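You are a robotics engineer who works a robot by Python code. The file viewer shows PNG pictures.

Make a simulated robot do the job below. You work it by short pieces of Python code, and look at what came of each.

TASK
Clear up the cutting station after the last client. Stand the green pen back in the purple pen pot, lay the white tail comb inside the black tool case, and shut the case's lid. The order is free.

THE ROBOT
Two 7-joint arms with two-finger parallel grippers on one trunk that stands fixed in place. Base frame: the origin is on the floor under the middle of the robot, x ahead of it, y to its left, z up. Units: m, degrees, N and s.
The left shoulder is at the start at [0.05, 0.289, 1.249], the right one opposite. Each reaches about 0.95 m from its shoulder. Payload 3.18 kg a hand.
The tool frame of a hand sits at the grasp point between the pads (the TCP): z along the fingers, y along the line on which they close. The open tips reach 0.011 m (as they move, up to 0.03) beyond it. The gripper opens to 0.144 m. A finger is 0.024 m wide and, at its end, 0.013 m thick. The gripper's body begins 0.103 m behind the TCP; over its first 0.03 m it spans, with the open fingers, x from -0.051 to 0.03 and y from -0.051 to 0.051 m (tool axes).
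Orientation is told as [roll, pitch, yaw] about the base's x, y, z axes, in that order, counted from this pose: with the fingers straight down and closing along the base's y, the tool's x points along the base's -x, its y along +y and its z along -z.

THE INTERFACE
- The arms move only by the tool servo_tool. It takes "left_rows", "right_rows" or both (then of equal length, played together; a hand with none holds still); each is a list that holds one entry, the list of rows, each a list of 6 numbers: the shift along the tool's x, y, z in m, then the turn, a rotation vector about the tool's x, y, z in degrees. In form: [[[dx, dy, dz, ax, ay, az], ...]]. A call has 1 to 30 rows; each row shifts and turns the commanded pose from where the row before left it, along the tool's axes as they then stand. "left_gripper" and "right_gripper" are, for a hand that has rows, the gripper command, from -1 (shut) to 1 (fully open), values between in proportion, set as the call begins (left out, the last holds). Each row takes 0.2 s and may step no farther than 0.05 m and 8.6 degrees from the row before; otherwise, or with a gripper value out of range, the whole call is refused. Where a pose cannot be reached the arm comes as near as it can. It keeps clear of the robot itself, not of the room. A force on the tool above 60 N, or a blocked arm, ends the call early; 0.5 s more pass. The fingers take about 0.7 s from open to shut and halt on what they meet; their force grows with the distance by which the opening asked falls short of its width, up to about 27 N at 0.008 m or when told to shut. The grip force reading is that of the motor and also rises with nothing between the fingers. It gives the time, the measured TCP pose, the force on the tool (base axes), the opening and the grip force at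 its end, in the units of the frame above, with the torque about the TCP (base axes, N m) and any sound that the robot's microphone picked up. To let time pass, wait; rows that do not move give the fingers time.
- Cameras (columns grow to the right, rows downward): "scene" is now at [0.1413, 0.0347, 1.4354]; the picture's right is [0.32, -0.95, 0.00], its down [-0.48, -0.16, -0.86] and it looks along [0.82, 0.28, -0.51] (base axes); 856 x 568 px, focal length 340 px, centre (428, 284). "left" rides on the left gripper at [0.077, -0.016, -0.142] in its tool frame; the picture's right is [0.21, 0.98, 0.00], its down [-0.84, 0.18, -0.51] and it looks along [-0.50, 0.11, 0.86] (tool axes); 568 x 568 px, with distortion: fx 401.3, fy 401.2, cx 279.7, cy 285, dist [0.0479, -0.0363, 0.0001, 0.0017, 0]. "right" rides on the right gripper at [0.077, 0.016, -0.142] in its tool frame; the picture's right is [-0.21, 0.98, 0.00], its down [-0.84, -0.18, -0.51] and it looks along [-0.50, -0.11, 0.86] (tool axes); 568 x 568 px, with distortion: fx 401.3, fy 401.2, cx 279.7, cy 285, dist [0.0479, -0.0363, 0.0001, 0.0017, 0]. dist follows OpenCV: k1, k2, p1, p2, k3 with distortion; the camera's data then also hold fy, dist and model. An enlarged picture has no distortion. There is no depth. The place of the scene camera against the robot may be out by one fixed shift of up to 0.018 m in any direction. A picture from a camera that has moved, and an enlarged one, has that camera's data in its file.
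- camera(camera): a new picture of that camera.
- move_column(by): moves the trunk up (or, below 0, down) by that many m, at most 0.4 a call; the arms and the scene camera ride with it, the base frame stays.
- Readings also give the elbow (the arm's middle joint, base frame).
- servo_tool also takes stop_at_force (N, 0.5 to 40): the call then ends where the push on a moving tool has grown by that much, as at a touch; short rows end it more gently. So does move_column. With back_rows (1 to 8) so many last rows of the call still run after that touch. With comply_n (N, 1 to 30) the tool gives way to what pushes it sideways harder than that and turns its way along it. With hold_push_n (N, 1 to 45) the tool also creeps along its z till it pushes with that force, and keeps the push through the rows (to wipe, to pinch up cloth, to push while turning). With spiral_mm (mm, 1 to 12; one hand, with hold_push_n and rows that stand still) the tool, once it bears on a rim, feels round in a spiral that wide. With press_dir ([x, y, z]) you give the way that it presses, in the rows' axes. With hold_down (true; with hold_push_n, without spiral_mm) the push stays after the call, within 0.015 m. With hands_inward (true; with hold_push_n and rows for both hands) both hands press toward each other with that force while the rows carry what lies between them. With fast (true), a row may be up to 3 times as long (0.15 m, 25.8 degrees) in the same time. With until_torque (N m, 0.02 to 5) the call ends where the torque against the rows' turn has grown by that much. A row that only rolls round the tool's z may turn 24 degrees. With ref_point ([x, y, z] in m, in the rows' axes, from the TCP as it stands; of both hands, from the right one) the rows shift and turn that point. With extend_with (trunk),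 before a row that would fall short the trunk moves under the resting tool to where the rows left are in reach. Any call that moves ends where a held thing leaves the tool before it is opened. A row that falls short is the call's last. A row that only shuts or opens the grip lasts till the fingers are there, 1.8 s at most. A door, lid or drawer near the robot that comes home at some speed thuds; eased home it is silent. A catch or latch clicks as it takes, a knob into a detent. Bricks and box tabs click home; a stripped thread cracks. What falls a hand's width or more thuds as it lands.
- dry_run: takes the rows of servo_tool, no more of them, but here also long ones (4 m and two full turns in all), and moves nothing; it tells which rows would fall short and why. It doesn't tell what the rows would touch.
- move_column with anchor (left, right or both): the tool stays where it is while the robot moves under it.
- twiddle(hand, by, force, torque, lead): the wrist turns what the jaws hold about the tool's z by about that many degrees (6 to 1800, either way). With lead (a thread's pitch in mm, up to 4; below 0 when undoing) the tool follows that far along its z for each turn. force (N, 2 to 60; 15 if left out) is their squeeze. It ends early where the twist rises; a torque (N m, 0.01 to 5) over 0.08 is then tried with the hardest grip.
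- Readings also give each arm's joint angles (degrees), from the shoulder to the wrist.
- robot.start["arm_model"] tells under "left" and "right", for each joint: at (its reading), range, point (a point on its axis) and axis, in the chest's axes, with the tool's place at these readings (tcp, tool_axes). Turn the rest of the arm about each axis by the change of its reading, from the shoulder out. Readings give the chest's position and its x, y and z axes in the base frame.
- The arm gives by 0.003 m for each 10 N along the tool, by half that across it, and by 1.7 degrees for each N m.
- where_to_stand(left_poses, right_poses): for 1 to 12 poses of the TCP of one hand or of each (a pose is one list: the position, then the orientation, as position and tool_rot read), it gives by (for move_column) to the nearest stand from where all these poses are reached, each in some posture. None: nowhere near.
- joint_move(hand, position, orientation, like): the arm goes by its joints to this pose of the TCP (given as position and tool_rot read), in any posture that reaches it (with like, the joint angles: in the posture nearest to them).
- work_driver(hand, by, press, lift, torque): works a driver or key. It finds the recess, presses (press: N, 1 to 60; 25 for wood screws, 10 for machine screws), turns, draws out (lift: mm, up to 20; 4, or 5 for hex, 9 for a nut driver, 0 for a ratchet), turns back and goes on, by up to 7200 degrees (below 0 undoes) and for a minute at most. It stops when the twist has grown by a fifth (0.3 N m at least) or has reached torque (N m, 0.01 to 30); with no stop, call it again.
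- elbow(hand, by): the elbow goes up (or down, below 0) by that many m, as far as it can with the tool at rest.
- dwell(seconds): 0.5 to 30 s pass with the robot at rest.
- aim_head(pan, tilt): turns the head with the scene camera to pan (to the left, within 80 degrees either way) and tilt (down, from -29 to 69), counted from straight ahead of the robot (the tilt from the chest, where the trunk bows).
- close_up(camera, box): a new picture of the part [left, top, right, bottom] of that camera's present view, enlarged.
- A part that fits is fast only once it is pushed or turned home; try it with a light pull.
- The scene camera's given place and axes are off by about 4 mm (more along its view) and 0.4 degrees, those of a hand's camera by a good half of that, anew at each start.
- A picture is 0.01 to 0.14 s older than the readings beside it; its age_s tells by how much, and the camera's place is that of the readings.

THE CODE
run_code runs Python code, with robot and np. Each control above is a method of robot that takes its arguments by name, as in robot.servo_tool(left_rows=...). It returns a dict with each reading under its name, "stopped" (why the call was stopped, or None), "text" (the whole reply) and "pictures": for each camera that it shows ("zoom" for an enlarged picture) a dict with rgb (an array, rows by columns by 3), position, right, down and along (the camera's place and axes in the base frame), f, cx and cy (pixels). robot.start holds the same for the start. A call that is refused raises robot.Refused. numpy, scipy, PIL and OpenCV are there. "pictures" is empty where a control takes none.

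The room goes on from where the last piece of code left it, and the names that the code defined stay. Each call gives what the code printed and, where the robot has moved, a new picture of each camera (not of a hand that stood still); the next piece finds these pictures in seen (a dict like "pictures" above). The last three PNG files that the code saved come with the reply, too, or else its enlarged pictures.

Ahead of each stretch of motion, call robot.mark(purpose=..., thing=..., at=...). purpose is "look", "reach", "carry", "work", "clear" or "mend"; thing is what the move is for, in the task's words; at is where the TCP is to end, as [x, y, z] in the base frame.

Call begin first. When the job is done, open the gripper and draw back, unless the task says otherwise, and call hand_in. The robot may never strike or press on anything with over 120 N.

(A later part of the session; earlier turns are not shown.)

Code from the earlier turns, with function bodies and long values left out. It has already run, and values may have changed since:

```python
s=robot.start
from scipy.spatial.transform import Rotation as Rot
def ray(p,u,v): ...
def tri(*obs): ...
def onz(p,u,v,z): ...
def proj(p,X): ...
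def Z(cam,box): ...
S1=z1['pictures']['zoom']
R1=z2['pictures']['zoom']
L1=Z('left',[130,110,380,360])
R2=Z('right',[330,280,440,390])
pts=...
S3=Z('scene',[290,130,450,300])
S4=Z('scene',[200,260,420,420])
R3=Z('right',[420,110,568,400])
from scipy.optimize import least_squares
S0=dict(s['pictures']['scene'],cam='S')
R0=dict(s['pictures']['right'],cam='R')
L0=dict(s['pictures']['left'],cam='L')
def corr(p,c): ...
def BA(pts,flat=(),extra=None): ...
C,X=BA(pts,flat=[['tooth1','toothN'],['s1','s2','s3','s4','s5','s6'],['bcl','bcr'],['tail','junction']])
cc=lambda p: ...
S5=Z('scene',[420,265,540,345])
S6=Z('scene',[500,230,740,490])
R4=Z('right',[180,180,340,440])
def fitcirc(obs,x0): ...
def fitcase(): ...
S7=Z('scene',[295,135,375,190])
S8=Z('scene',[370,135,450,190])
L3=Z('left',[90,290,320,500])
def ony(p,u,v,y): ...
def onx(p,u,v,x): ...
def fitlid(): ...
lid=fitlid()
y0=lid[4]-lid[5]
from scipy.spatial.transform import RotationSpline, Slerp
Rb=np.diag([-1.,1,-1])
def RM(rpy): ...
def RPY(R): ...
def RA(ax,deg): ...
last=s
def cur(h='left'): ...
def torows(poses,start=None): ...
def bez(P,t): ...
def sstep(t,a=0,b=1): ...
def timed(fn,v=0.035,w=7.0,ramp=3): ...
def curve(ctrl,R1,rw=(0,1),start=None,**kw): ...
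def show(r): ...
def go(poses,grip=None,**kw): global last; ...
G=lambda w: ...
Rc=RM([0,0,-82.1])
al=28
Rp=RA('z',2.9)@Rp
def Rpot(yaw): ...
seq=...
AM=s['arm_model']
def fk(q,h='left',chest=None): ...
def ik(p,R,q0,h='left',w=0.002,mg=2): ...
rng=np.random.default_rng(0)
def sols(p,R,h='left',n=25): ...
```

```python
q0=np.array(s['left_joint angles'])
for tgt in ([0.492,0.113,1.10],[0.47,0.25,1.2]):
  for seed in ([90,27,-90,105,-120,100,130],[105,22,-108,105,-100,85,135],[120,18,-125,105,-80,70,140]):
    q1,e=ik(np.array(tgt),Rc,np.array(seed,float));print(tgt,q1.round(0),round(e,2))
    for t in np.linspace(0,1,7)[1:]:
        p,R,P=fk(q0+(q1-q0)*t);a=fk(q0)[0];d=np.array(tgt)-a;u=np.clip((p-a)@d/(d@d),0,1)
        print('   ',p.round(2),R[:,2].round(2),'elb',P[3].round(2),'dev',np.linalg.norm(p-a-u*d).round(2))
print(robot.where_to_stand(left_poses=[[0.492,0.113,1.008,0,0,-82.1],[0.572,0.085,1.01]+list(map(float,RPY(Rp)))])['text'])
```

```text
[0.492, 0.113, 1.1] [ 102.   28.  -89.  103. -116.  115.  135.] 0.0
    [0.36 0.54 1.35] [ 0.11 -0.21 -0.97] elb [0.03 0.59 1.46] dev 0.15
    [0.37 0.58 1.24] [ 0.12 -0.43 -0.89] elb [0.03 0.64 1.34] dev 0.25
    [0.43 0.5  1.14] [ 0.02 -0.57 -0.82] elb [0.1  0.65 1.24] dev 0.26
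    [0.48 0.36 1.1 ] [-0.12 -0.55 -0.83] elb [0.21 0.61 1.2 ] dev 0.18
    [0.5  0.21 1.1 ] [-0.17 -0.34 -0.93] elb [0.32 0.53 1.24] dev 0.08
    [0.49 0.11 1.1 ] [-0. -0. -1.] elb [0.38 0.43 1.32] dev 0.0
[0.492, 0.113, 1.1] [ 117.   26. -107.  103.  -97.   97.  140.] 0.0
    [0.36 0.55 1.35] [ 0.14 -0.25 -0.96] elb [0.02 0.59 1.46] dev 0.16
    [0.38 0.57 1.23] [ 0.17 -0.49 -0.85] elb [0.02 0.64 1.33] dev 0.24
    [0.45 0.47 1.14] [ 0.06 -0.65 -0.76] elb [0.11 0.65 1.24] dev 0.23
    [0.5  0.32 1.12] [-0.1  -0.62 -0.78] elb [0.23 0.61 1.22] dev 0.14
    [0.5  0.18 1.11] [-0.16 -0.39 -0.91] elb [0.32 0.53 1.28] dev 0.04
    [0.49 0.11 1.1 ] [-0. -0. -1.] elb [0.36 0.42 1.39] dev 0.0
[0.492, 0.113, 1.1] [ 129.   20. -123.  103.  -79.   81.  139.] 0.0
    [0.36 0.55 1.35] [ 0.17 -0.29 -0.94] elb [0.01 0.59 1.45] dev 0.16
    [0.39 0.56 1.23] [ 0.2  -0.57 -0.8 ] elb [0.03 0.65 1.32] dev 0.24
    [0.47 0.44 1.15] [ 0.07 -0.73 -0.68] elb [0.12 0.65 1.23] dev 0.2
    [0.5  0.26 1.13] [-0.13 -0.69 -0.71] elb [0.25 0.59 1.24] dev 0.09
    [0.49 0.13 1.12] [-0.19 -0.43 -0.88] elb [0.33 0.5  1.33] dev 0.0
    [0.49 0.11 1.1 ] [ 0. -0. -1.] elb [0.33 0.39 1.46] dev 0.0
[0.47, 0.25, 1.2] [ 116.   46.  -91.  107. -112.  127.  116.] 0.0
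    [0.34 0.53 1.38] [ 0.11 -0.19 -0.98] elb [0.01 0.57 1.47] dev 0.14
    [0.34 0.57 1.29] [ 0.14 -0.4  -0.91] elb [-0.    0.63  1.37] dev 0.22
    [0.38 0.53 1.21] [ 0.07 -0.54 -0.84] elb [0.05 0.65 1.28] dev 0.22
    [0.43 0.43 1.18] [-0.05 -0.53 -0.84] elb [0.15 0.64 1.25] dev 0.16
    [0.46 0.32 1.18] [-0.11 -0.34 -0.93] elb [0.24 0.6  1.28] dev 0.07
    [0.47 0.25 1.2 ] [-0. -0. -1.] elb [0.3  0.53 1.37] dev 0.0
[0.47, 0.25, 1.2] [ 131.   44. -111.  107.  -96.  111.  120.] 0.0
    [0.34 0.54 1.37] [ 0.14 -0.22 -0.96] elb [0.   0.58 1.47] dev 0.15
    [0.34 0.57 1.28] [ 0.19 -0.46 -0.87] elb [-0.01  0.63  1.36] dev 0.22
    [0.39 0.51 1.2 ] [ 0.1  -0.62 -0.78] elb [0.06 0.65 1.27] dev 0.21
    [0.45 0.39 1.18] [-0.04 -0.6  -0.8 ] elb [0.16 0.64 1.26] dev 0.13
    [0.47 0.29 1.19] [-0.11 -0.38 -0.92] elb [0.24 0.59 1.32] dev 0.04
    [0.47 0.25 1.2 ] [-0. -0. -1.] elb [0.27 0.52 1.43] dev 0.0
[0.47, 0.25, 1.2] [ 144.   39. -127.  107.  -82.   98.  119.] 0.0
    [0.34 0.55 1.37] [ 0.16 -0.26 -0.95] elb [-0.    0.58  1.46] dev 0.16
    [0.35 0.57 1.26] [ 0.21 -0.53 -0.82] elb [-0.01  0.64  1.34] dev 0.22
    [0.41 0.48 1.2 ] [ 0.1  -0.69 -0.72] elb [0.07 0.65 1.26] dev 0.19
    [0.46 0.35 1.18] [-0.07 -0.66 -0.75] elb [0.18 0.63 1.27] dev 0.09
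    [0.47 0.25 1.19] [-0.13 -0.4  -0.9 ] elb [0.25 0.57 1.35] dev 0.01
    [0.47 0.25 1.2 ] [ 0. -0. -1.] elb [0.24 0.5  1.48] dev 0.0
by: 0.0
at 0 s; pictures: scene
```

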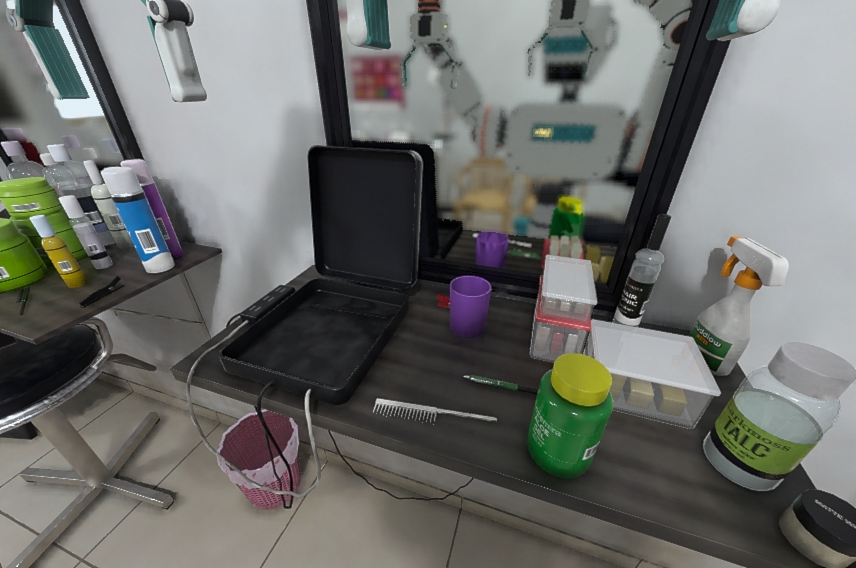

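```python
robot.mark(purpose='reach',thing='white tail comb',at=[0.492,0.113,1.008])
tgt=[0.492,0.113,1.11]
for like in ([117,26,-107,103,-97,97,140],[129,20,-123,103,-79,81,139]):
    try:
        r=robot.joint_move(hand='left',position=tgt,orientation=[0,0,-82.1],like=like);last=r;show(r);break
    except robot.Refused as e:print('refused',e)
```

```text
refused it found no way there; nothing moved
refused it found no way there; nothing moved
at 0 s; pictures: scene
```

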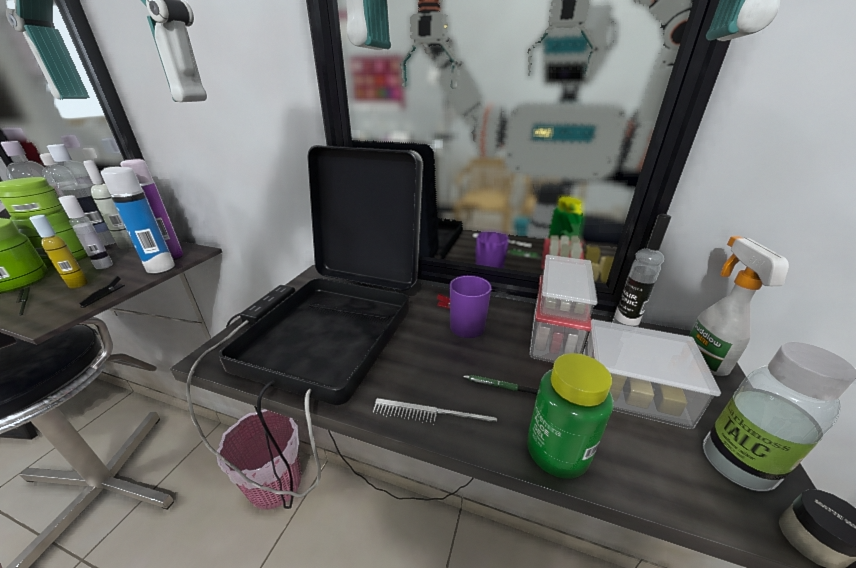

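```python
def dev(q1):
    a=fk(q0)[0];d=fk(q1)[0]-a;m=0;zmin=9
    for t in np.linspace(0,1,13):
        p=fk(q0+(q1-q0)*t)[0];u=np.clip((p-a)@d/(d@d),0,1);m=max(m,np.linalg.norm(p-a-u*d));zmin=min(zmin,p[2])
    return round(m,3),round(zmin,3)
for tgt in ([0.49,0.15,1.12],[0.48,0.22,1.15],[0.47,0.3,1.16],[0.46,0.36,1.18]):
  for tilt in (0,20,35):
    for seed in ([90,27,-90,105,-120,100,130],[110,22,-112,105,-100,85,135],[130,18,-135,105,-75,65,140]):
        q1,e=ik(np.array(tgt),RA('x',-tilt)@Rc,np.array(seed,float));print(tgt,tilt,q1.round(0),round(e,2),dev(q1))
```

```text
[0.49, 0.15, 1.12] 0 [ 105.   33.  -89.  105. -115.  117.  131.] 0.0 (np.float64(0.256), np.float64(1.113))
[0.49, 0.15, 1.12] 0 [ 121.   30. -110.  105.  -94.   97.  136.] 0.0 (np.float64(0.245), np.float64(1.12))
[0.49, 0.15, 1.12] 0 [ 137.   22. -131.  105.  -71.   78.  133.] 0.0 (np.float64(0.231), np.float64(1.12))
[0.49, 0.15, 1.12] 20 [  93.   44.  -77.  109. -107.  103.  132.] 0.0 (np.float64(0.248), np.float64(1.118))
[0.49, 0.15, 1.12] 20 [ 113.   44. -102.  109.  -88.   84.  135.] 0.0 (np.float64(0.245), np.float64(1.12))
[0.49, 0.15, 1.12] 20 [ 133.   37. -128.  109.  -65.   66.  130.] 0.0 (np.float64(0.231), np.float64(1.12))
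[0.49, 0.15, 1.12] 35 [ 83.  52. -69. 111. -97.  90. 131.] 0.0 (np.float64(0.243), np.float64(1.118))
[0.49, 0.15, 1.12] 35 [106.  53. -97. 111. -80.  73. 130.] 0.0 (np.float64(0.242), np.float64(1.12))
[0.49, 0.15, 1.12] 35 [ 126.   48. -124.  111.  -60.   59.  124.] 0.0 (np.float64(0.236), np.float64(1.12))
[0.48, 0.22, 1.15] 0 [ 110.   43.  -90.  108. -114.  121.  123.] 0.0 (np.float64(0.243), np.float64(1.138))
[0.48, 0.22, 1.15] 0 [ 127.   40. -113.  108.  -94.  102.  127.] 0.0 (np.float64(0.236), np.float64(1.147))
[0.48, 0.22, 1.15] 0 [ 145.   30. -137.  108.  -71.   82.  125.] 0.0 (np.float64(0.225), np.float64(1.144))
[0.48, 0.22, 1.15] 20 [  97.   54.  -77.  110. -103.  108.  123.] 0.0 (np.float64(0.23), np.float64(1.147))
[0.48, 0.22, 1.15] 20 [ 119.   54. -104.  110.  -87.   92.  125.] 0.0 (np.float64(0.235), np.float64(1.15))
[0.48, 0.22, 1.15] 20 [ 140.   46. -132.  110.  -66.   75.  120.] 0.0 (np.float64(0.227), np.float64(1.15))
[0.48, 0.22, 1.15] 35 [ 88.  61. -70. 111. -92.  96. 121.] 0.0 (np.float64(0.222), np.float64(1.15))
[0.48, 0.22, 1.15] 35 [111.  62. -99. 111. -77.  82. 120.] 0.0 (np.float64(0.229), np.float64(1.15))
[0.48, 0.22, 1.15] 35 [ 133.   57. -128.  111.  -60.   70.  114.] 0.0 (np.float64(0.23), np.float64(1.15))
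[0.47, 0.3, 1.16] 0 [ 113.   54.  -93.  110. -115.  125.  112.] 0.0 (np.float64(0.236), np.float64(1.145))
[0.47, 0.3, 1.16] 0 [ 133.   51. -118.  110.  -97.  107.  117.] 0.0 (np.float64(0.232), np.float64(1.147))
[0.47, 0.3, 1.16] 0 [ 150.   41. -142.  110.  -77.   88.  116.] 0.0 (np.float64(0.227), np.float64(1.146))
[0.47, 0.3, 1.16] 20 [ 100.   64.  -79.  109. -102.  113.  111.] 0.0 (np.float64(0.222), np.float64(1.158))
[0.47, 0.3, 1.16] 20 [ 123.   63. -107.  109.  -89.  100.  112.] 0.0 (np.float64(0.234), np.float64(1.157))
[0.47, 0.3, 1.16] 20 [ 147.   55. -139.  109.  -70.   84.  109.] 0.0 (np.float64(0.231), np.float64(1.157))
[0.47, 0.3, 1.16] 35 [ 92.  70. -73. 108. -88. 102. 108.] 0.0 (np.float64(0.211), np.float64(1.16))
[0.47, 0.3, 1.16] 35 [ 116.   70. -102.  108.  -78.   92.  107.] 0.0 (np.float64(0.228), np.float64(1.16))
[0.47, 0.3, 1.16] 35 [ 140.   65. -133.  108.  -64.   82.  103.] 0.0 (np.float64(0.234), np.float64(1.16))
[0.46, 0.36, 1.18] 0 [ 118.   61.  -95.  110. -117.  130.  101.] 0.0 (np.float64(0.231), np.float64(1.159))
[0.46, 0.36, 1.18] 0 [ 139.   57. -122.  110. -101.  113.  107.] 0.0 (np.float64(0.231), np.float64(1.155))
[0.46, 0.36, 1.18] 0 [ 155.   48. -145.  110.  -83.   96.  107.] 0.0 (np.float64(0.225), np.float64(1.152))
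[0.46, 0.36, 1.18] 20 [ 104.   70.  -81.  106. -104.  120.  100.] 0.0 (np.float64(0.218), np.float64(1.175))
[0.46, 0.36, 1.18] 20 [ 128.   69. -109.  106.  -92.  109.  101.] 0.0 (np.float64(0.232), np.float64(1.171))
[0.46, 0.36, 1.18] 20 [ 154.   61. -144.  106.  -74.   93.   99.] 0.0 (np.float64(0.233), np.float64(1.165))
[0.46, 0.36, 1.18] 35 [ 96.  75. -75. 103. -89. 110.  97.] 0.0 (np.float64(0.206), np.float64(1.18))
[0.46, 0.36, 1.18] 35 [ 120.   75. -104.  103.  -81.  103.   97.] 0.0 (np.float64(0.227), np.float64(1.177))
[0.46, 0.36, 1.18] 35 [ 146.   71. -136.  103.  -69.   94.   94.] 0.0 (np.float64(0.236), np.float64(1.171))
at 0 s; pictures: none, as the robot has not moved
```

```python
tgt=np.array([0.492,0.113,1.09])
for seed in ([90,27,-90,105,-120,100,130],[110,22,-112,105,-100,85,135]):
    q1,e=ik(tgt,Rc,np.array(seed,float))
    poses=timed(lambda t:fk(q0+(q1-q0)*t)[:2],v=0.045)
    print(len(poses),robot.dry_run(left_rows=[torows(poses)])['text'])
for ctrl in ([[0.48,0.2,1.25]],[[0.36,0.5,1.2],[0.48,0.25,1.13]],[[0.3,0.45,1.2],[0.4,0.3,1.13]],[[0.3,0.6,1.2],[0.4,0.4,1.13]]):
    poses=curve(ctrl+[tgt],Rc,v=0.045)
    print(ctrl,len(poses),robot.dry_run(left_rows=[torows(poses)])['text'])
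```

```text
25 every row is in reach
26 every row is in reach
[[0.48, 0.2, 1.25]] 17 left hand would fall short: row 14, 15, 16 (row 14: joint 1, 2 at its end (1 is at the shoulder); short by 0.018 m and 4.0 degrees; another posture of the arm reaches the last pose; with extend_with the robot looks for a place from which the rows are in reach)
[[0.36, 0.5, 1.2], [0.48, 0.25, 1.13]] 18 left hand would fall short: row 16, 17, 18 (row 16: joint 1, 2 at its end (1 is at the shoulder); short by 0.017 m and 1.0 degrees; another posture of the arm reaches the last pose; with extend_with the robot looks for a place from which the rows are in reach)
[[0.3, 0.45, 1.2], [0.4, 0.3, 1.13]] 18 left hand would fall short: row 16, 17, 18 (row 16: joint 1, 2 at its end (1 is at the shoulder); short by 0.013 m and 1.0 degrees; another posture of the arm reaches the last pose; with extend_with the robot looks for a place from which the rows are in reach)
[[0.3, 0.6, 1.2], [0.4, 0.4, 1.13]] 20 left hand would fall short: row 18, 19, 20 (row 18: joint 1, 2 at its end (1 is at the shoulder); short by 0.013 m and 0.0 degrees; another posture of the arm reaches the last pose; with extend_with the robot looks for a place from which the rows are in reach)
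at 0 s; pictures: scene
```

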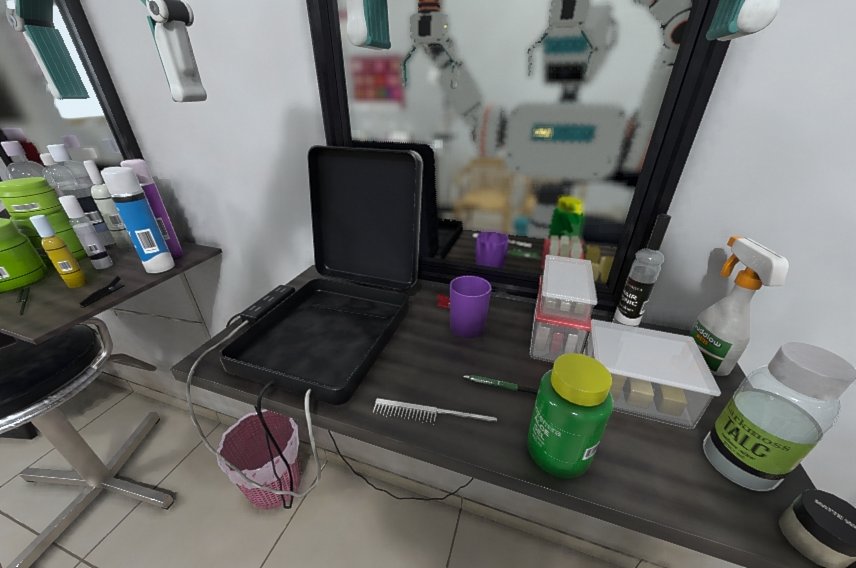

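```python
tgt=np.array([0.492,0.113,1.075])
q1,e=ik(tgt,Rc,np.array([110,22,-112,105,-100,85,135.]))
pS,RS=cur();sl0=Slerp([0,1],Rot.from_matrix([RS,Rc]))
def arc(k,kr):
    def fn(t):
        p,R,_=fk(q0+(q1-q0)*t);pl=pS+(tgt-pS)*t;Rl=sl0(t)
        d=(Rl.inv()*Rot.from_matrix(R)).as_rotvec()
        return pl+(p-pl)*k,(Rl*Rot.from_rotvec(d*kr)).as_matrix()
    return fn
for k,kr in ((1,1),(0.8,0.8),(0.6,1),(0.6,0.7),(0.4,1),(0.2,1.2),(0.4,.6)):
    poses=timed(arc(k,kr),v=0.045,w=8,ramp=2)
    t=robot.dry_run(left_rows=[torows(poses+[seq[1],seq[7],seq[9]])])['text']
    print(k,kr,len(poses),np.max([p[0][1] for p in poses]).round(2),t[:130])
```

```text
1 1 24 0.58 every row is in reach
0.8 0.8 21 0.53 left hand would fall short: row 19, 20, 21, 22, 23, 24 (row 19: joint 1, 2 at its end (1 is at the shoulder); short by 0.012 m and
0.6 1 20 0.48 left hand would fall short: row 18, 19, 20, 21, 22, 23 (row 18: joint 1, 2 at its end (1 is at the shoulder); short by 0.01 m and 
0.6 0.7 19 0.48 left hand would fall short: row 17, 18, 19, 20, 21, 22 (row 17: joint 1, 2 at its end (1 is at the shoulder); short by 0.012 m and
0.4 1 20 0.44 left hand would fall short: row 18, 19, 20, 21, 22, 23 (row 18: joint 1, 2 at its end (1 is at the shoulder); short by 0.01 m and 
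0.2 1.2 22 0.41 left hand would fall short: row 20, 21, 22, 23, 24, 25 (row 20: joint 1, 2 at its end (1 is at the shoulder); short by 0.009 m and
0.4 0.6 17 0.44 left hand would fall short: row 15, 16, 17, 18, 19, 20 (row 15: joint 1, 2 at its end (1 is at the shoulder); short by 0.012 m and
at 0 s; pictures: scene
```

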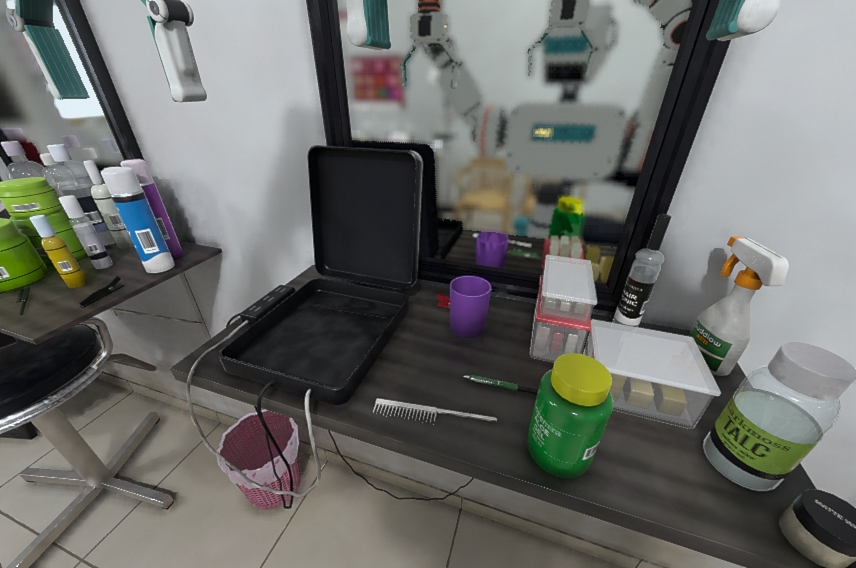

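```python
fn0=arc(1,1);e0=pS-fn0(0)[0]
poses=timed(lambda t:(fn0(t)[0]+e0*(1-t),fn0(t)[1]),v=0.045,w=8,ramp=2)
print(np.array([p[0] for p in poses]).round(3)[8:])
t=robot.dry_run(left_rows=[torows(poses+[seq[1],seq[7],seq[9]])])['text'];print(t)
if t.startswith('every') and min(p[0][2] for p in poses)>1.07:
    robot.mark(purpose='reach',thing='white tail comb',at=[0.492,0.113,1.008])
    r=go(poses,grip=G(0.036))
```

```text
[[0.404 0.548 1.183]
 [0.424 0.519 1.156]
 [0.443 0.485 1.136]
 [0.461 0.447 1.121]
 [0.476 0.407 1.111]
 [0.488 0.365 1.104]
 [0.497 0.322 1.1  ]
 [0.502 0.278 1.098]
 [0.504 0.235 1.096]
 [0.502 0.198 1.094]
 [0.499 0.167 1.091]
 [0.495 0.144 1.087]
 [0.492 0.127 1.083]
 [0.491 0.117 1.078]
 [0.491 0.113 1.076]
 [0.492 0.113 1.075]]
every row is in reach
stopped None
clock 5.2
left_position [0.4929, 0.1139, 1.075]
left_tool_rot [-0.2, 0.1, -81.9]
left_ft_force [0.1, -0.3, -0.6]
left_torque [0.0, 0.01, 0.0]
left_opening 0.0362
left_grip_force 0.0
left_joint angles [89.0, 26.9, -76.6, 103.7, -133.9, 129.0, 128.7]
left_elbow [0.3882, 0.424, 1.2459]
chest position [0.0292, -0.0006, 1.2488]
  * left joints allow a turn about the tool's z of [310.0, -60.0]
at 5 s; pictures: scene, left
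```

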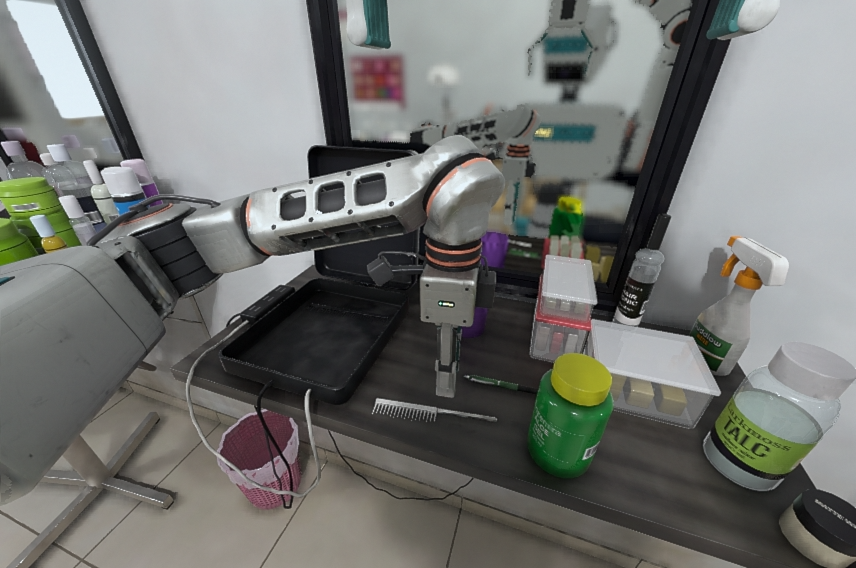

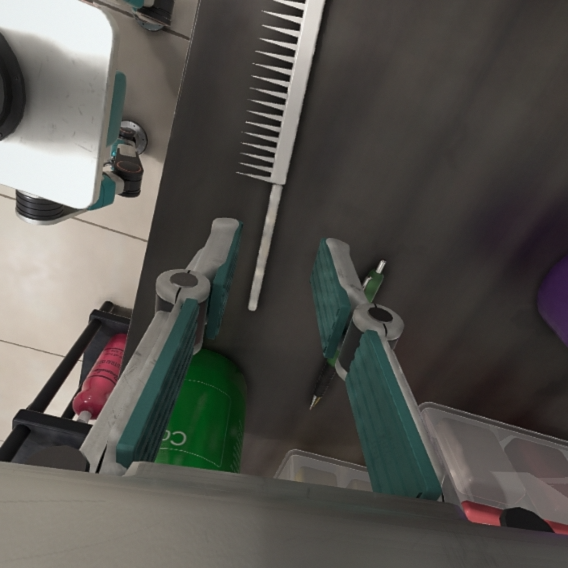

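```python
L4=Z('left',[190,140,400,350]);L4['cam']='L'
L5=Z('left',[270,245,440,415]);L5['cam']='L'
S9=Z('scene',[380,310,530,430]);S9['cam']='S'
for n in ('junction','tail','tooth1','click'):print(n,proj(cc(L4),X[n]).round(1))
```

```text
junction [257.6 108.1]
tail [180.8 451.1]
tooth1 [145.5  75.6]
click [541.9 313.2]
at 5 s; pictures: 042_zoom.png, 043_zoom.png, 044_zoom.png
```

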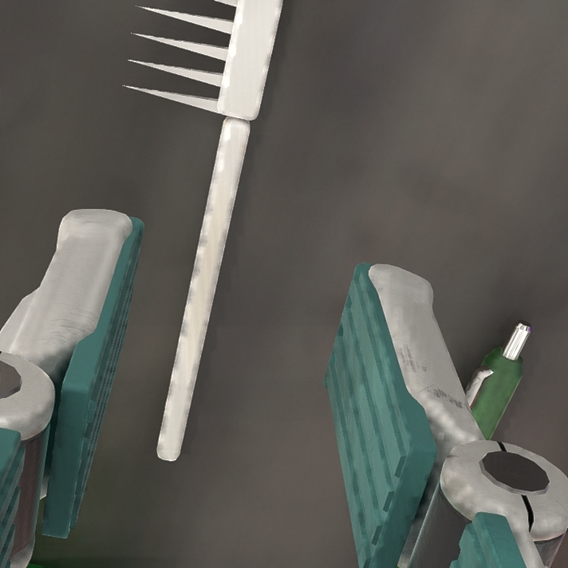

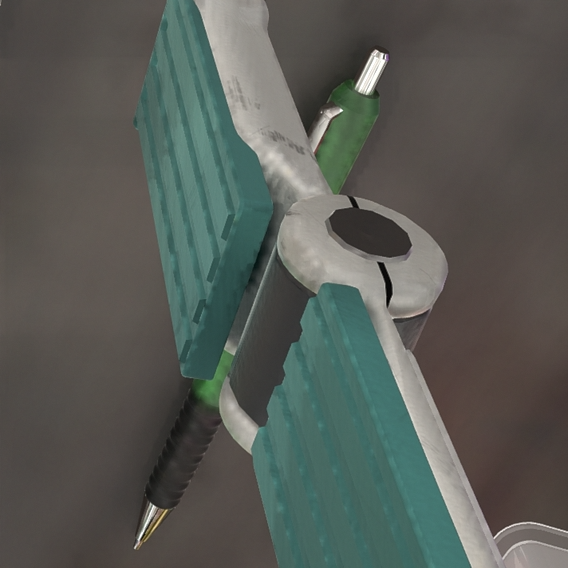

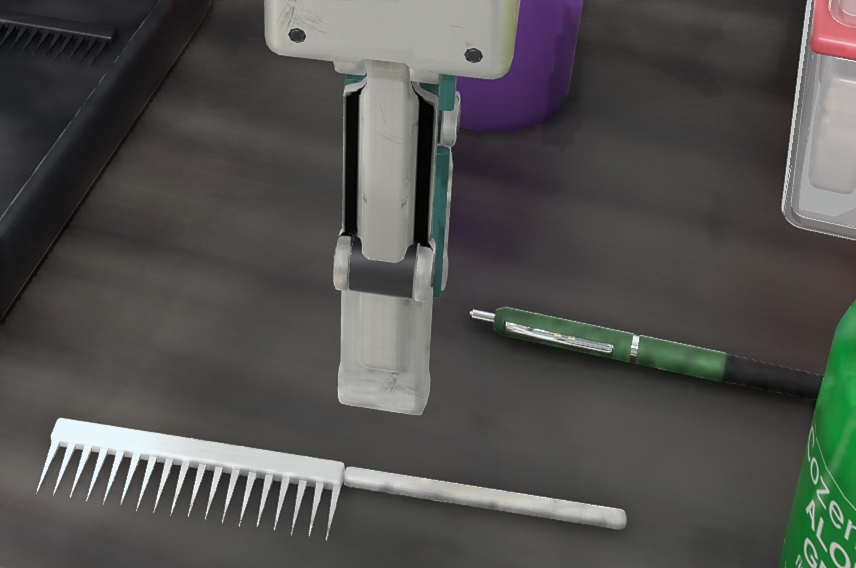

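```python
pts['junction'].append((L4,237,119));pts['tail'].append((L4,168,459));pts['tooth1'].append((L4,123,85));pts['click'].append((L4,524,325))
pts['tip']=[(R1,32,416),(L5,137,548)]
pts['gripend']=[(R1,63,410),(L5,158,503)]
pts['gripstart']=[(R1,120,395),(L5,208,398),(S1,684,234)]
pts['box1']=[(S6,258,143),(R4,360,381)];pts['box2']=[(S6,377,160),(R4,246,400)];pts['box3']=[(S6,267,55),(R4,399,533)];pts['box4']=[(S6,365,67),(R4,295,549)];pts['box5']=[(S6,647,360),(R4,9,298)]
C,X=BA(pts,flat=[['tooth1','toothN'],['s1','s2','s3','s4','s5','s6'],['bcl','bcr'],['tail','junction'],['tip','click']])
for k in C:print(k,C[k].round(4))
for k in X:print(k,X[k])
p,R=cur()
# finger pad tip corners in the tool frame (on the plane x=+0.012)
for u,v in [(141,220),(360,264)]:
    o,d=ray(cc(L4),u,v);o=R.T@(o-p);d=R.T@d;print((o+d*(0.012-o[0])/d[0]).round(4))
o,d=ray(cc(L4),325,383);o=R.T@(o-p);d=R.T@d;print((o+d*(-0.012-o[0])/d[0]).round(4))
for u,v in [(340,403),(424,415)]:
    o,d=ray(cc(S9),u,v);o=R.T@(o-p);d=R.T@d;print('scene',(o+d*(-0.031-o[1])/d[1]).round(4))
potobs=lambda:[(cc(S5),[(215,143),(345,76),(509,160),(385,228),(260,200),(460,104),(470,208),(260,93)]),(cc(R2),[(131,370),(275,259),(386,345),(245,457),(175,292),(350,286),(350,415),(160,430)])]
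print('pot rim',fitcirc(potobs(),[.7,.15,1.07,.04]));case=fitcase();lid=fitlid()
print('tail width',np.linalg.norm(onz(cc(L4),190,290,X['tail'][2])-onz(cc(L4),214,295,X['tail'][2])))
```

```text
cost 12.956383615263507
S [ 0.0089  0.0111  0.0098 -0.3338 -0.0838 -0.0735]
R [ 0.0006 -0.0001 -0.0017 -0.047   0.0504  0.114 ]
L [ 0.001  -0.004  -0.0025  0.2201 -0.0578  0.0282]
junction [0.4859 0.1287 0.9823]
corner [0.4748 0.2275 0.9834]
click [0.5668 0.1062 0.9843]
ring [0.5678 0.0471 0.9872]
tooth1 [0.4606 0.127  0.982 ]
toothN [0.4472 0.2213 0.9818]
tail [0.4992 0.0387 0.9821]
wc [0.4368 0.3212 1.0083]
bc [0.4357 0.3927 1.0038]
bcl [0.6663 0.4879 0.9874]
bcr [0.6786 0.299  0.9874]
ps [0.5615 0.5677 0.9922]
s1 [0.5867 0.573  1.0089]
s2 [0.5871 0.5594 1.009 ]
s3 [0.6264 0.5725 1.0091]
s4 [0.6273 0.5602 1.0091]
s5 [0.6672 0.5729 1.0091]
s6 [0.6673 0.5602 1.0091]
tip [ 0.574  -0.0357  0.9841]
gripend [ 0.5719 -0.0176  0.9866]
gripstart [0.5703 0.0154 0.9856]
box1 [0.6583 0.0027 1.1163]
box2 [ 0.6541 -0.0784  1.1212]
box3 [0.8101 0.0033 1.1208]
box4 [ 0.8082 -0.0793  1.1229]
box5 [ 0.5746 -0.2408  1.0594]
[ 0.012  -0.0202  0.0332]
[0.012  0.0184 0.0329]
[-0.012   0.0181  0.0321]
scene [ 0.0134 -0.031   0.0289]
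scene [-0.0114 -0.031   0.0286]
pot rim (array([0.7096, 0.1336, 1.0799, 0.0397]), np.float64(1.35))
[0.5851 0.3931 0.0072 0.144  0.1249 1.0188] [-0.8 -0.5  0.6  0.3 -0.5 -2.1  0.9  2.3 -0.3 -0.   0.7  0.4  0.8 -0.5 -1.   0.9  2.4 -0.7 -2.5 -0.6 -0.2  0.4]
[0.7383 1.0189 1.7379 0.0043 0.3921 0.1262 0.2925] [99.57507275  0.24733091] [-0.3  0.3 -0.   0.7  1.2 -2.8 -3.3 -3.6  0.2  0.5 -0.7 -1.3 -0.3 -1.3 -0.9 -2.   1.7  4.8  7.5 -0.4 -0.1 -0.4 -0.2]
tail width 0.005842088667591383
at 5 s; pictures: none, as the robot has not moved
```

```python
Rc=RM([0,0,-81.6])
robot.mark(purpose='reach',thing='white tail comb',at=[0.4888,0.1135,1.009])
r=go(curve([[0.4888,0.1135,1.04],[0.4888,0.1135,1.019]],Rc,v=0.025,ramp=2),grip=G(0.024))
p,R=cur()
r=go([(np.array([0.4888,0.1135,z]),Rc) for z in np.linspace(p[2],1.003,9)[1:]],stop_at_force=2.5)
```

```text
stopped None
clock 6.7
left_position [0.4871, 0.1135, 1.019]
left_tool_rot [0.3, -0.3, -82.0]
left_ft_force [0.3, 0.6, -0.2]
left_torque [-0.02, 0.0, -0.01]
left_opening 0.0243
left_grip_force 0.1
left_joint angles [82.8, 27.7, -77.9, 106.3, -137.4, 124.1, 132.3]
left_elbow [0.3832, 0.4338, 1.2122]
chest position [0.0292, -0.0005, 1.2488]
  * left joints allow a turn about the tool's z of [320.0, -60.0]
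stopped stopped in row 7 (left hand): the force on the tool changed by as much as was asked; the commanded pose now lies on the row's line, as far along as the tool got
clock 8.6
left_position [0.4905, 0.1128, 1.0096]
left_tool_rot [-0.1, 0.1, -81.4]
left_ft_force [-0.8, 0.3, -0.2]
left_torque [-0.02, -0.01, 0.0]
left_opening 0.0243
left_grip_force 0.0
left_joint angles [82.0, 27.4, -78.5, 105.3, -137.7, 123.6, 132.4]
left_elbow [0.385, 0.4308, 1.207]
chest position [0.0291, -0.0005, 1.2488]
  * left joints allow a turn about the tool's z of [320.0, -50.0]
  * stopped in row 7 (left hand) the force on the tool changed by as much as was asked; the commanded pose now lies on the row's line, as far along as the tool got
at 9 s; pictures: scene, left
```

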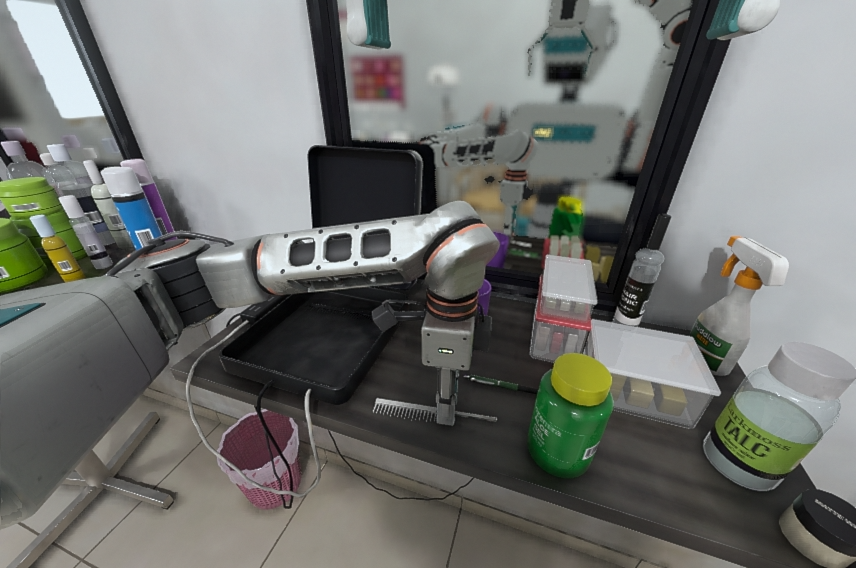

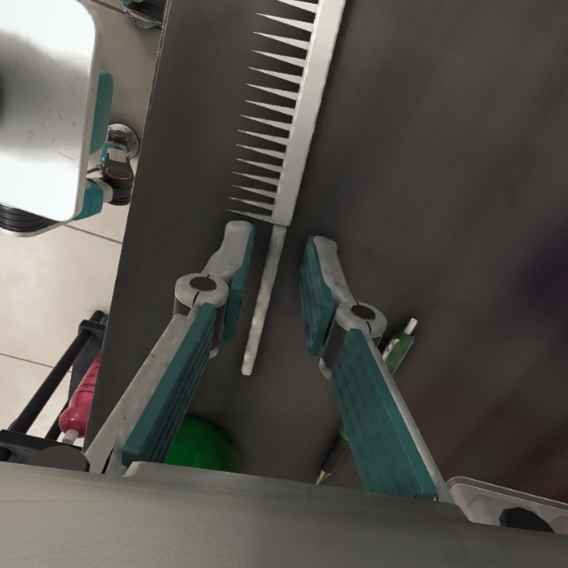

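```python
L6=Z('left',[200,180,440,420]);L6['cam']='L'
L6f=dict(seen['left'],cam='L')
p,R=cur()
r=go([(p+[-0.0012,0,0.0003],R)]*5,grip=-1)
L7=Z('left',[200,180,380,360]);L7['cam']='L'
```

```text
stopped None
clock 9.7
left_position [0.4885, 0.112, 1.009]
left_tool_rot [-0.1, 0.1, -81.5]
left_ft_force [-0.2, -0.1, 0.3]
left_torque [0.01, -0.03, 0.01]
left_opening 0.006
left_grip_force 26.0
left_joint angles [82.0, 27.4, -78.4, 105.6, -137.7, 123.7, 132.6]
left_elbow [0.385, 0.4308, 1.207]
chest position [0.0292, -0.0005, 1.2488]
  * left_mean force [-0.12, 0.05, 0.15]
  * right_mean force [0.22, 0.08, -0.16]
  * left joints allow a turn about the tool's z of [320.0, -50.0]
at 10 s; pictures: scene, left, 048_zoom.png, 050_zoom.png
```

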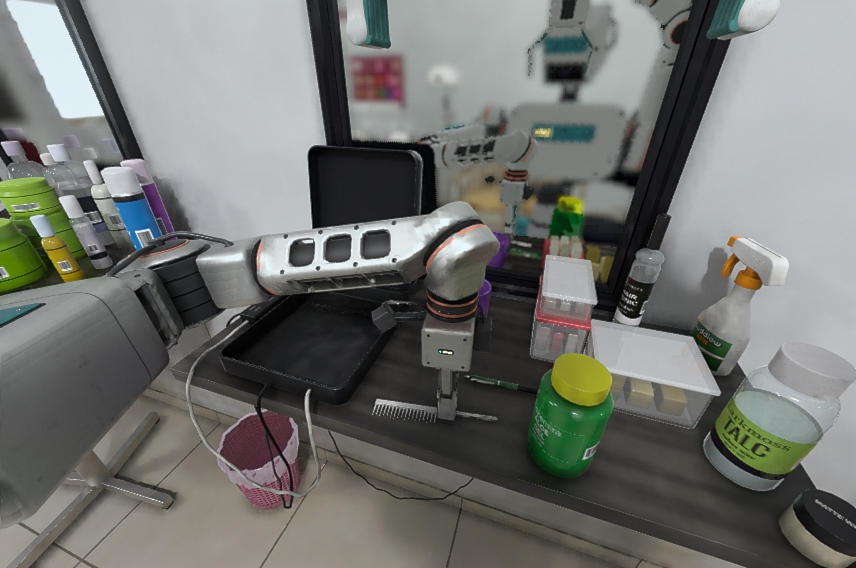

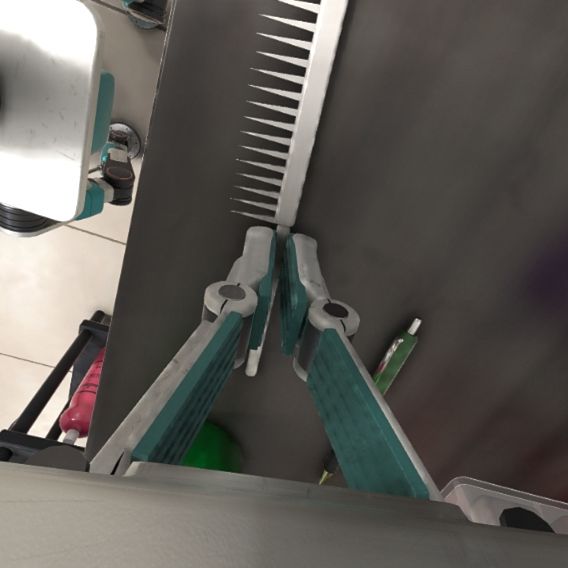

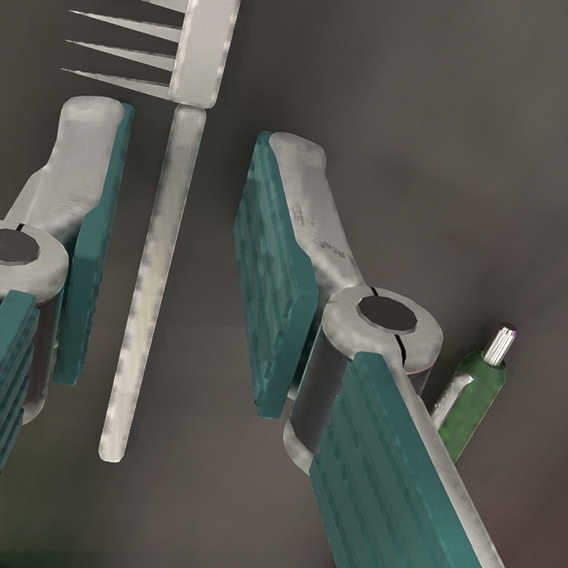

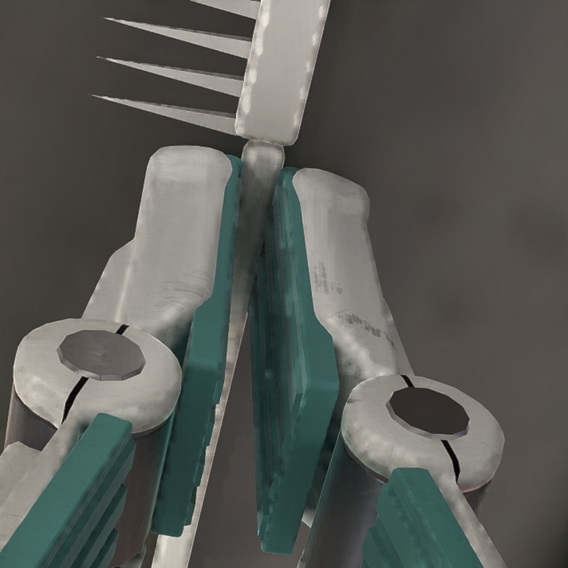

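```python
robot.mark(purpose='carry',thing='white tail comb',at=[0.55,0.372,1.014])
p,R=cur();Rk=RM([0,0,-88])
poses=curve([[p[0],p[1],1.08],[p[0],p[1]+0.005,1.125],[0.52,0.25,1.12],[0.55,0.37,1.12],[0.55,0.372,1.065]],Rk,rw=(0.2,0.9),v=0.032,ramp=3)
print(np.array([q[0] for q in poses]).round(3))
t=robot.dry_run(left_rows=[torows(poses)])['text'];print(t)
if t.startswith('every'): r=go(poses)
```

```text
[[0.489 0.112 1.014]
 [0.489 0.112 1.03 ]
 [0.489 0.117 1.056]
 [0.493 0.133 1.083]
 [0.499 0.16  1.099]
 [0.506 0.189 1.108]
 [0.513 0.22  1.112]
 [0.521 0.251 1.113]
 [0.528 0.282 1.111]
 [0.536 0.313 1.107]
 [0.543 0.342 1.098]
 [0.548 0.364 1.084]
 [0.55  0.371 1.07 ]
 [0.55  0.372 1.065]]
every row is in reach
stopped None
clock 13.3
left_position [0.5501, 0.3726, 1.0667]
left_tool_rot [0.2, 0.2, -88.0]
left_ft_force [0.0, -0.4, 0.4]
left_torque [-0.01, 0.0, 0.0]
left_opening 0.006
left_grip_force 26.4
left_joint angles [93.3, 55.6, -84.0, 97.2, -129.2, 121.9, 91.9]
left_elbow [0.2815, 0.5726, 1.2652]
chest position [0.0292, -0.0005, 1.2488]
  * left joints allow a turn about the tool's z of [270.0, -100.0]
at 13 s; pictures: scene, left
```

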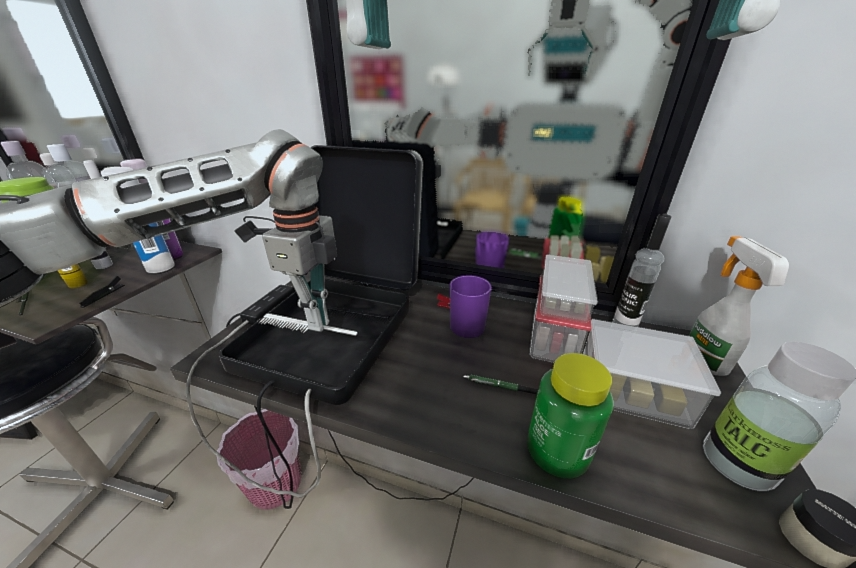

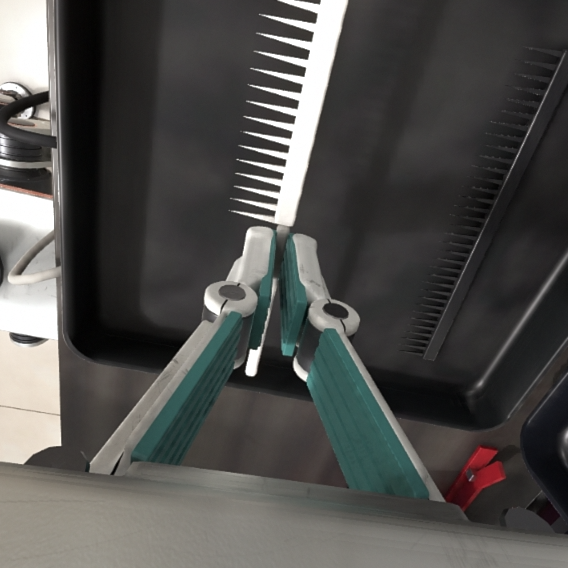

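```python
L8f=dict(seen['left'],cam='L')
print('rim -y',onz(cc(L8f),130,374,1.019),onz(cc(L8f),440,427,1.019),'rim -x',onz(cc(L8f),52,100,1.019),onz(cc(L8f),60,320,1.019),'rim +x',onz(cc(L8f),540,375,1.019))
print('black comb',tri((cc(L8f),436,361),(cc(L1),108,400),(cc(S4),709,202)))
L8=Z('left',[400,280,568,448]);L8['cam']='L'
r=go(curve([[0.55,0.372,1.022]],Rk,v=0.022,ramp=2))
p,R=cur()
r=go([(np.array([p[0],p[1],z]),R) for z in np.linspace(p[2],1.009,8)[1:]],stop_at_force=2.5)
```

```text
rim -y [0.4815 0.264  1.019 ] [0.6889 0.2667 1.019 ] rim -x [0.44   0.4137 1.019 ] [0.4405 0.2961 1.019 ] rim +x [0.7279 0.325  1.019 ]
black comb (array([0.6806, 0.299 , 0.9879]), [0.0023, 0.0005, 0.0019])
stopped None
clock 15.0
left_position [0.5488, 0.3721, 1.0211]
left_tool_rot [-0.2, 0.1, -88.0]
left_ft_force [-1.2, 0.8, -0.4]
left_torque [0.01, 0.01, 0.01]
left_opening 0.006
left_grip_force 26.3
left_joint angles [87.9, 55.8, -83.4, 97.8, -129.5, 116.8, 94.7]
left_elbow [0.2814, 0.5724, 1.2443]
chest position [0.0292, -0.0005, 1.2488]
  * left joints allow a turn about the tool's z of [270.0, -100.0]
stopped stopped in row 7 (left hand): the force on the tool changed by as much as was asked; the commanded pose now lies on the row's line, as far along as the tool got
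clock 16.9
left_position [0.55, 0.3729, 1.0134]
left_tool_rot [-0.3, 0.2, -88.1]
left_ft_force [-0.3, 0.2, 1.2]
left_torque [0.09, 0.0, -0.02]
left_opening 0.006
left_grip_force 26.1
left_joint angles [87.1, 55.7, -83.5, 97.7, -129.7, 116.1, 95.0]
left_elbow [0.2819, 0.5728, 1.2419]
chest position [0.0291, -0.0005, 1.2488]
  * left joints allow a turn about the tool's z of [270.0, -100.0]
  * stopped in row 7 (left hand) the force on the tool changed by as much as was asked; the commanded pose now lies on the row's line, as far along as the tool got
at 17 s; pictures: scene, left, 055_zoom.png
```

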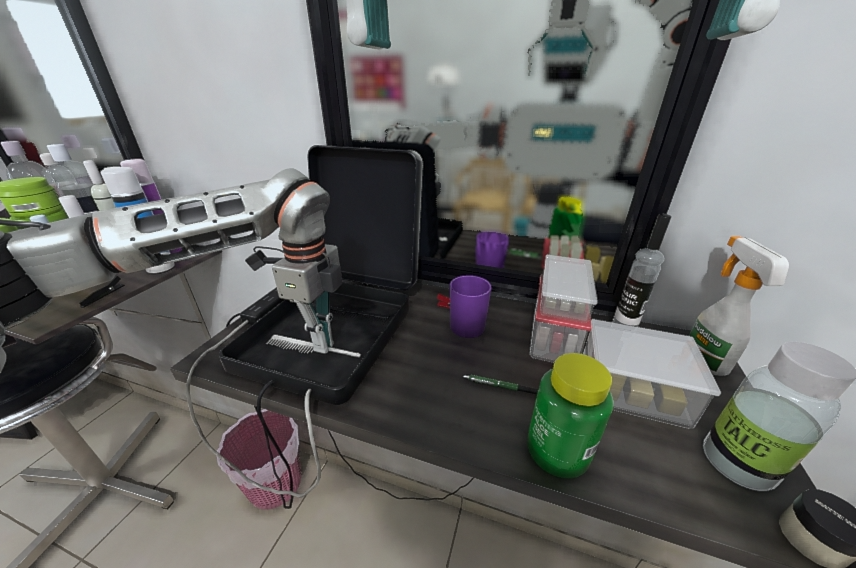

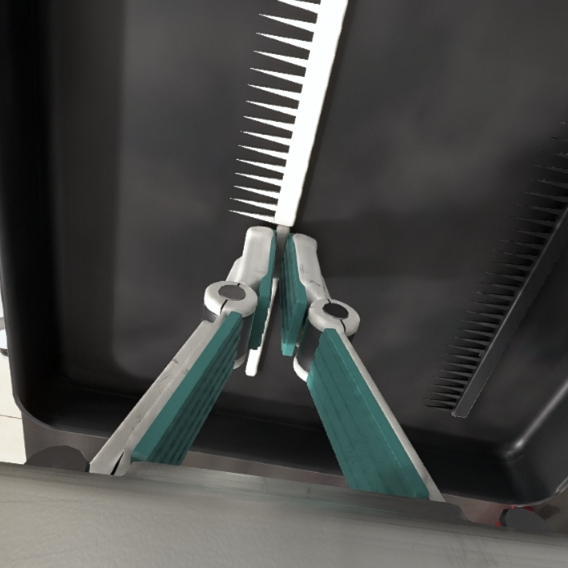

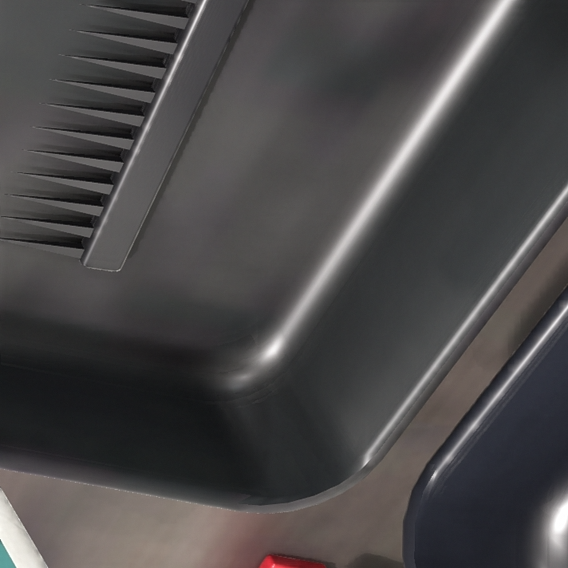

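```python
al=25
Rp=RA('z',2.9)@RA('x',-al)@RM([0,0,-90])
def Rpot(yaw): return RA('z',yaw-90)@RA('x',90-al)@RM([0,0,-90])
Pg=np.array([0.5686,0.082,1.012])
p,R=cur()
robot.mark(purpose='clear',thing='white tail comb',at=[float(p[0]),float(p[1]),float(p[2])])
r=go([(p,R)],grip=G(0.032))
assert r['left_opening']>0.025
p,R=cur()
robot.mark(purpose='reach',thing='green pen',at=list(map(float,Pg)))
pre=Pg+[0,0.008,0.035]
poses=curve([[p[0],p[1],1.08],[p[0],p[1]-0.02,1.115],[0.56,0.22,1.105],[0.568,0.11,1.10],pre],Rp,rw=(0.2,0.9),v=0.036,ramp=3)
print(np.array([q[0] for q in poses]).round(3))
t=robot.dry_run(left_rows=[torows(poses+[(Pg,Rp),(Pg+[0,0.04,0.13],Rp),([0.683,0.134,1.23],Rpot(0)),([0.683,0.134,1.10],Rpot(0))])])['text'];print(t)
if t.startswith('every'): r=go(poses)
```

```text
stopped None
clock 17.7
left_position [0.5493, 0.3712, 1.0145]
left_tool_rot [-0.3, 0.2, -88.1]
left_ft_force [-0.8, -0.6, 1.4]
left_torque [-0.01, 0.02, -0.01]
left_opening 0.0318
left_grip_force 0.1
left_joint angles [87.1, 55.8, -83.5, 97.8, -129.7, 116.1, 95.0]
left_elbow [0.2819, 0.5728, 1.2419]
chest position [0.0291, -0.0006, 1.2489]
  * left_mean force [0.03, 0.09, 1.21]
  * right_mean force [0.16, 0.09, 0.1]
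  * left joints allow a turn about the tool's z of [270.0, -100.0]
[[0.549 0.371 1.02 ]
 [0.549 0.37  1.038]
 [0.55  0.36  1.064]
 [0.552 0.333 1.086]
 [0.554 0.299 1.095]
 [0.556 0.265 1.099]
 [0.559 0.23  1.099]
 [0.561 0.196 1.096]
 [0.564 0.162 1.09 ]
 [0.566 0.128 1.08 ]
 [0.568 0.104 1.065]
 [0.569 0.092 1.052]
 [0.569 0.09  1.047]]
every row is in reach
stopped None
clock 20.8
left_position [0.5701, 0.0917, 1.0476]
left_tool_rot [-0.1, -25.2, -86.8]
left_ft_force [-0.3, 0.0, 0.1]
left_torque [-0.04, 0.04, -0.02]
left_opening 0.0319
left_grip_force 0.1
left_joint angles [75.8, 31.9, -65.7, 94.4, -121.2, 102.1, 120.9]
left_elbow [0.3664, 0.4598, 1.183]
chest position [0.0292, -0.0006, 1.2488]
  * left joints allow a turn about the tool's z of [300.0, -70.0]
at 21 s; pictures: scene, left
```

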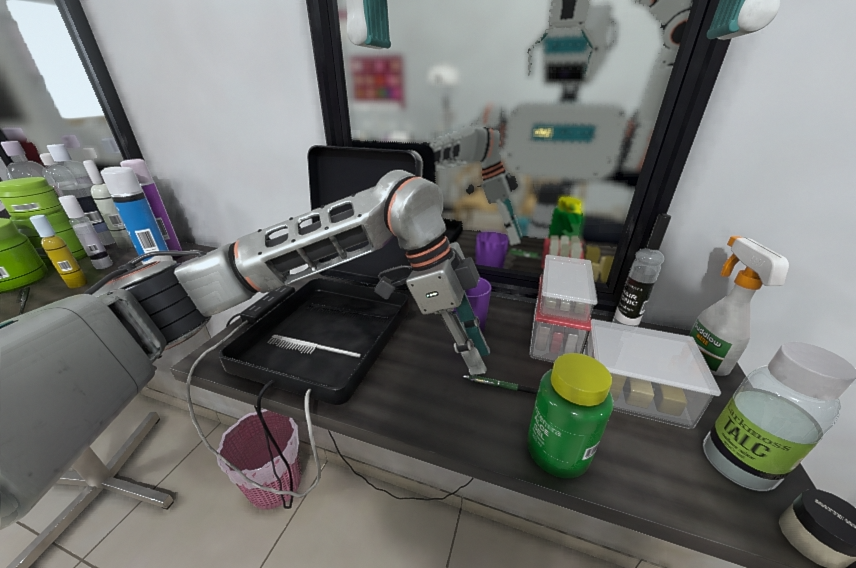

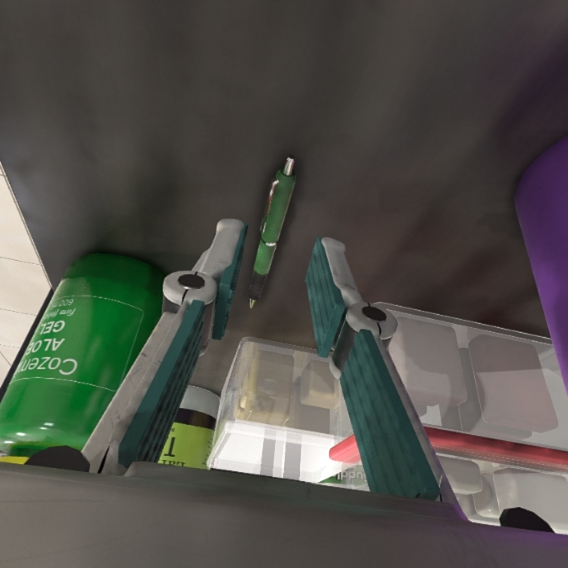

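```python
L9f=dict(seen['left'],cam='L')
L9=Z('left',[190,145,360,315]);L9['cam']='L'
for n in ('click','ring','gripstart','gripend','tip'):print(n,proj(cc(L9),X[n]).round(1))
```

```text
click [341.4  47.9]
ring [255.7 326.7]
gripstart [234.  424.5]
gripend [209.7 516.5]
tip [205.1 549.8]
at 21 s; pictures: 063_zoom.png
```

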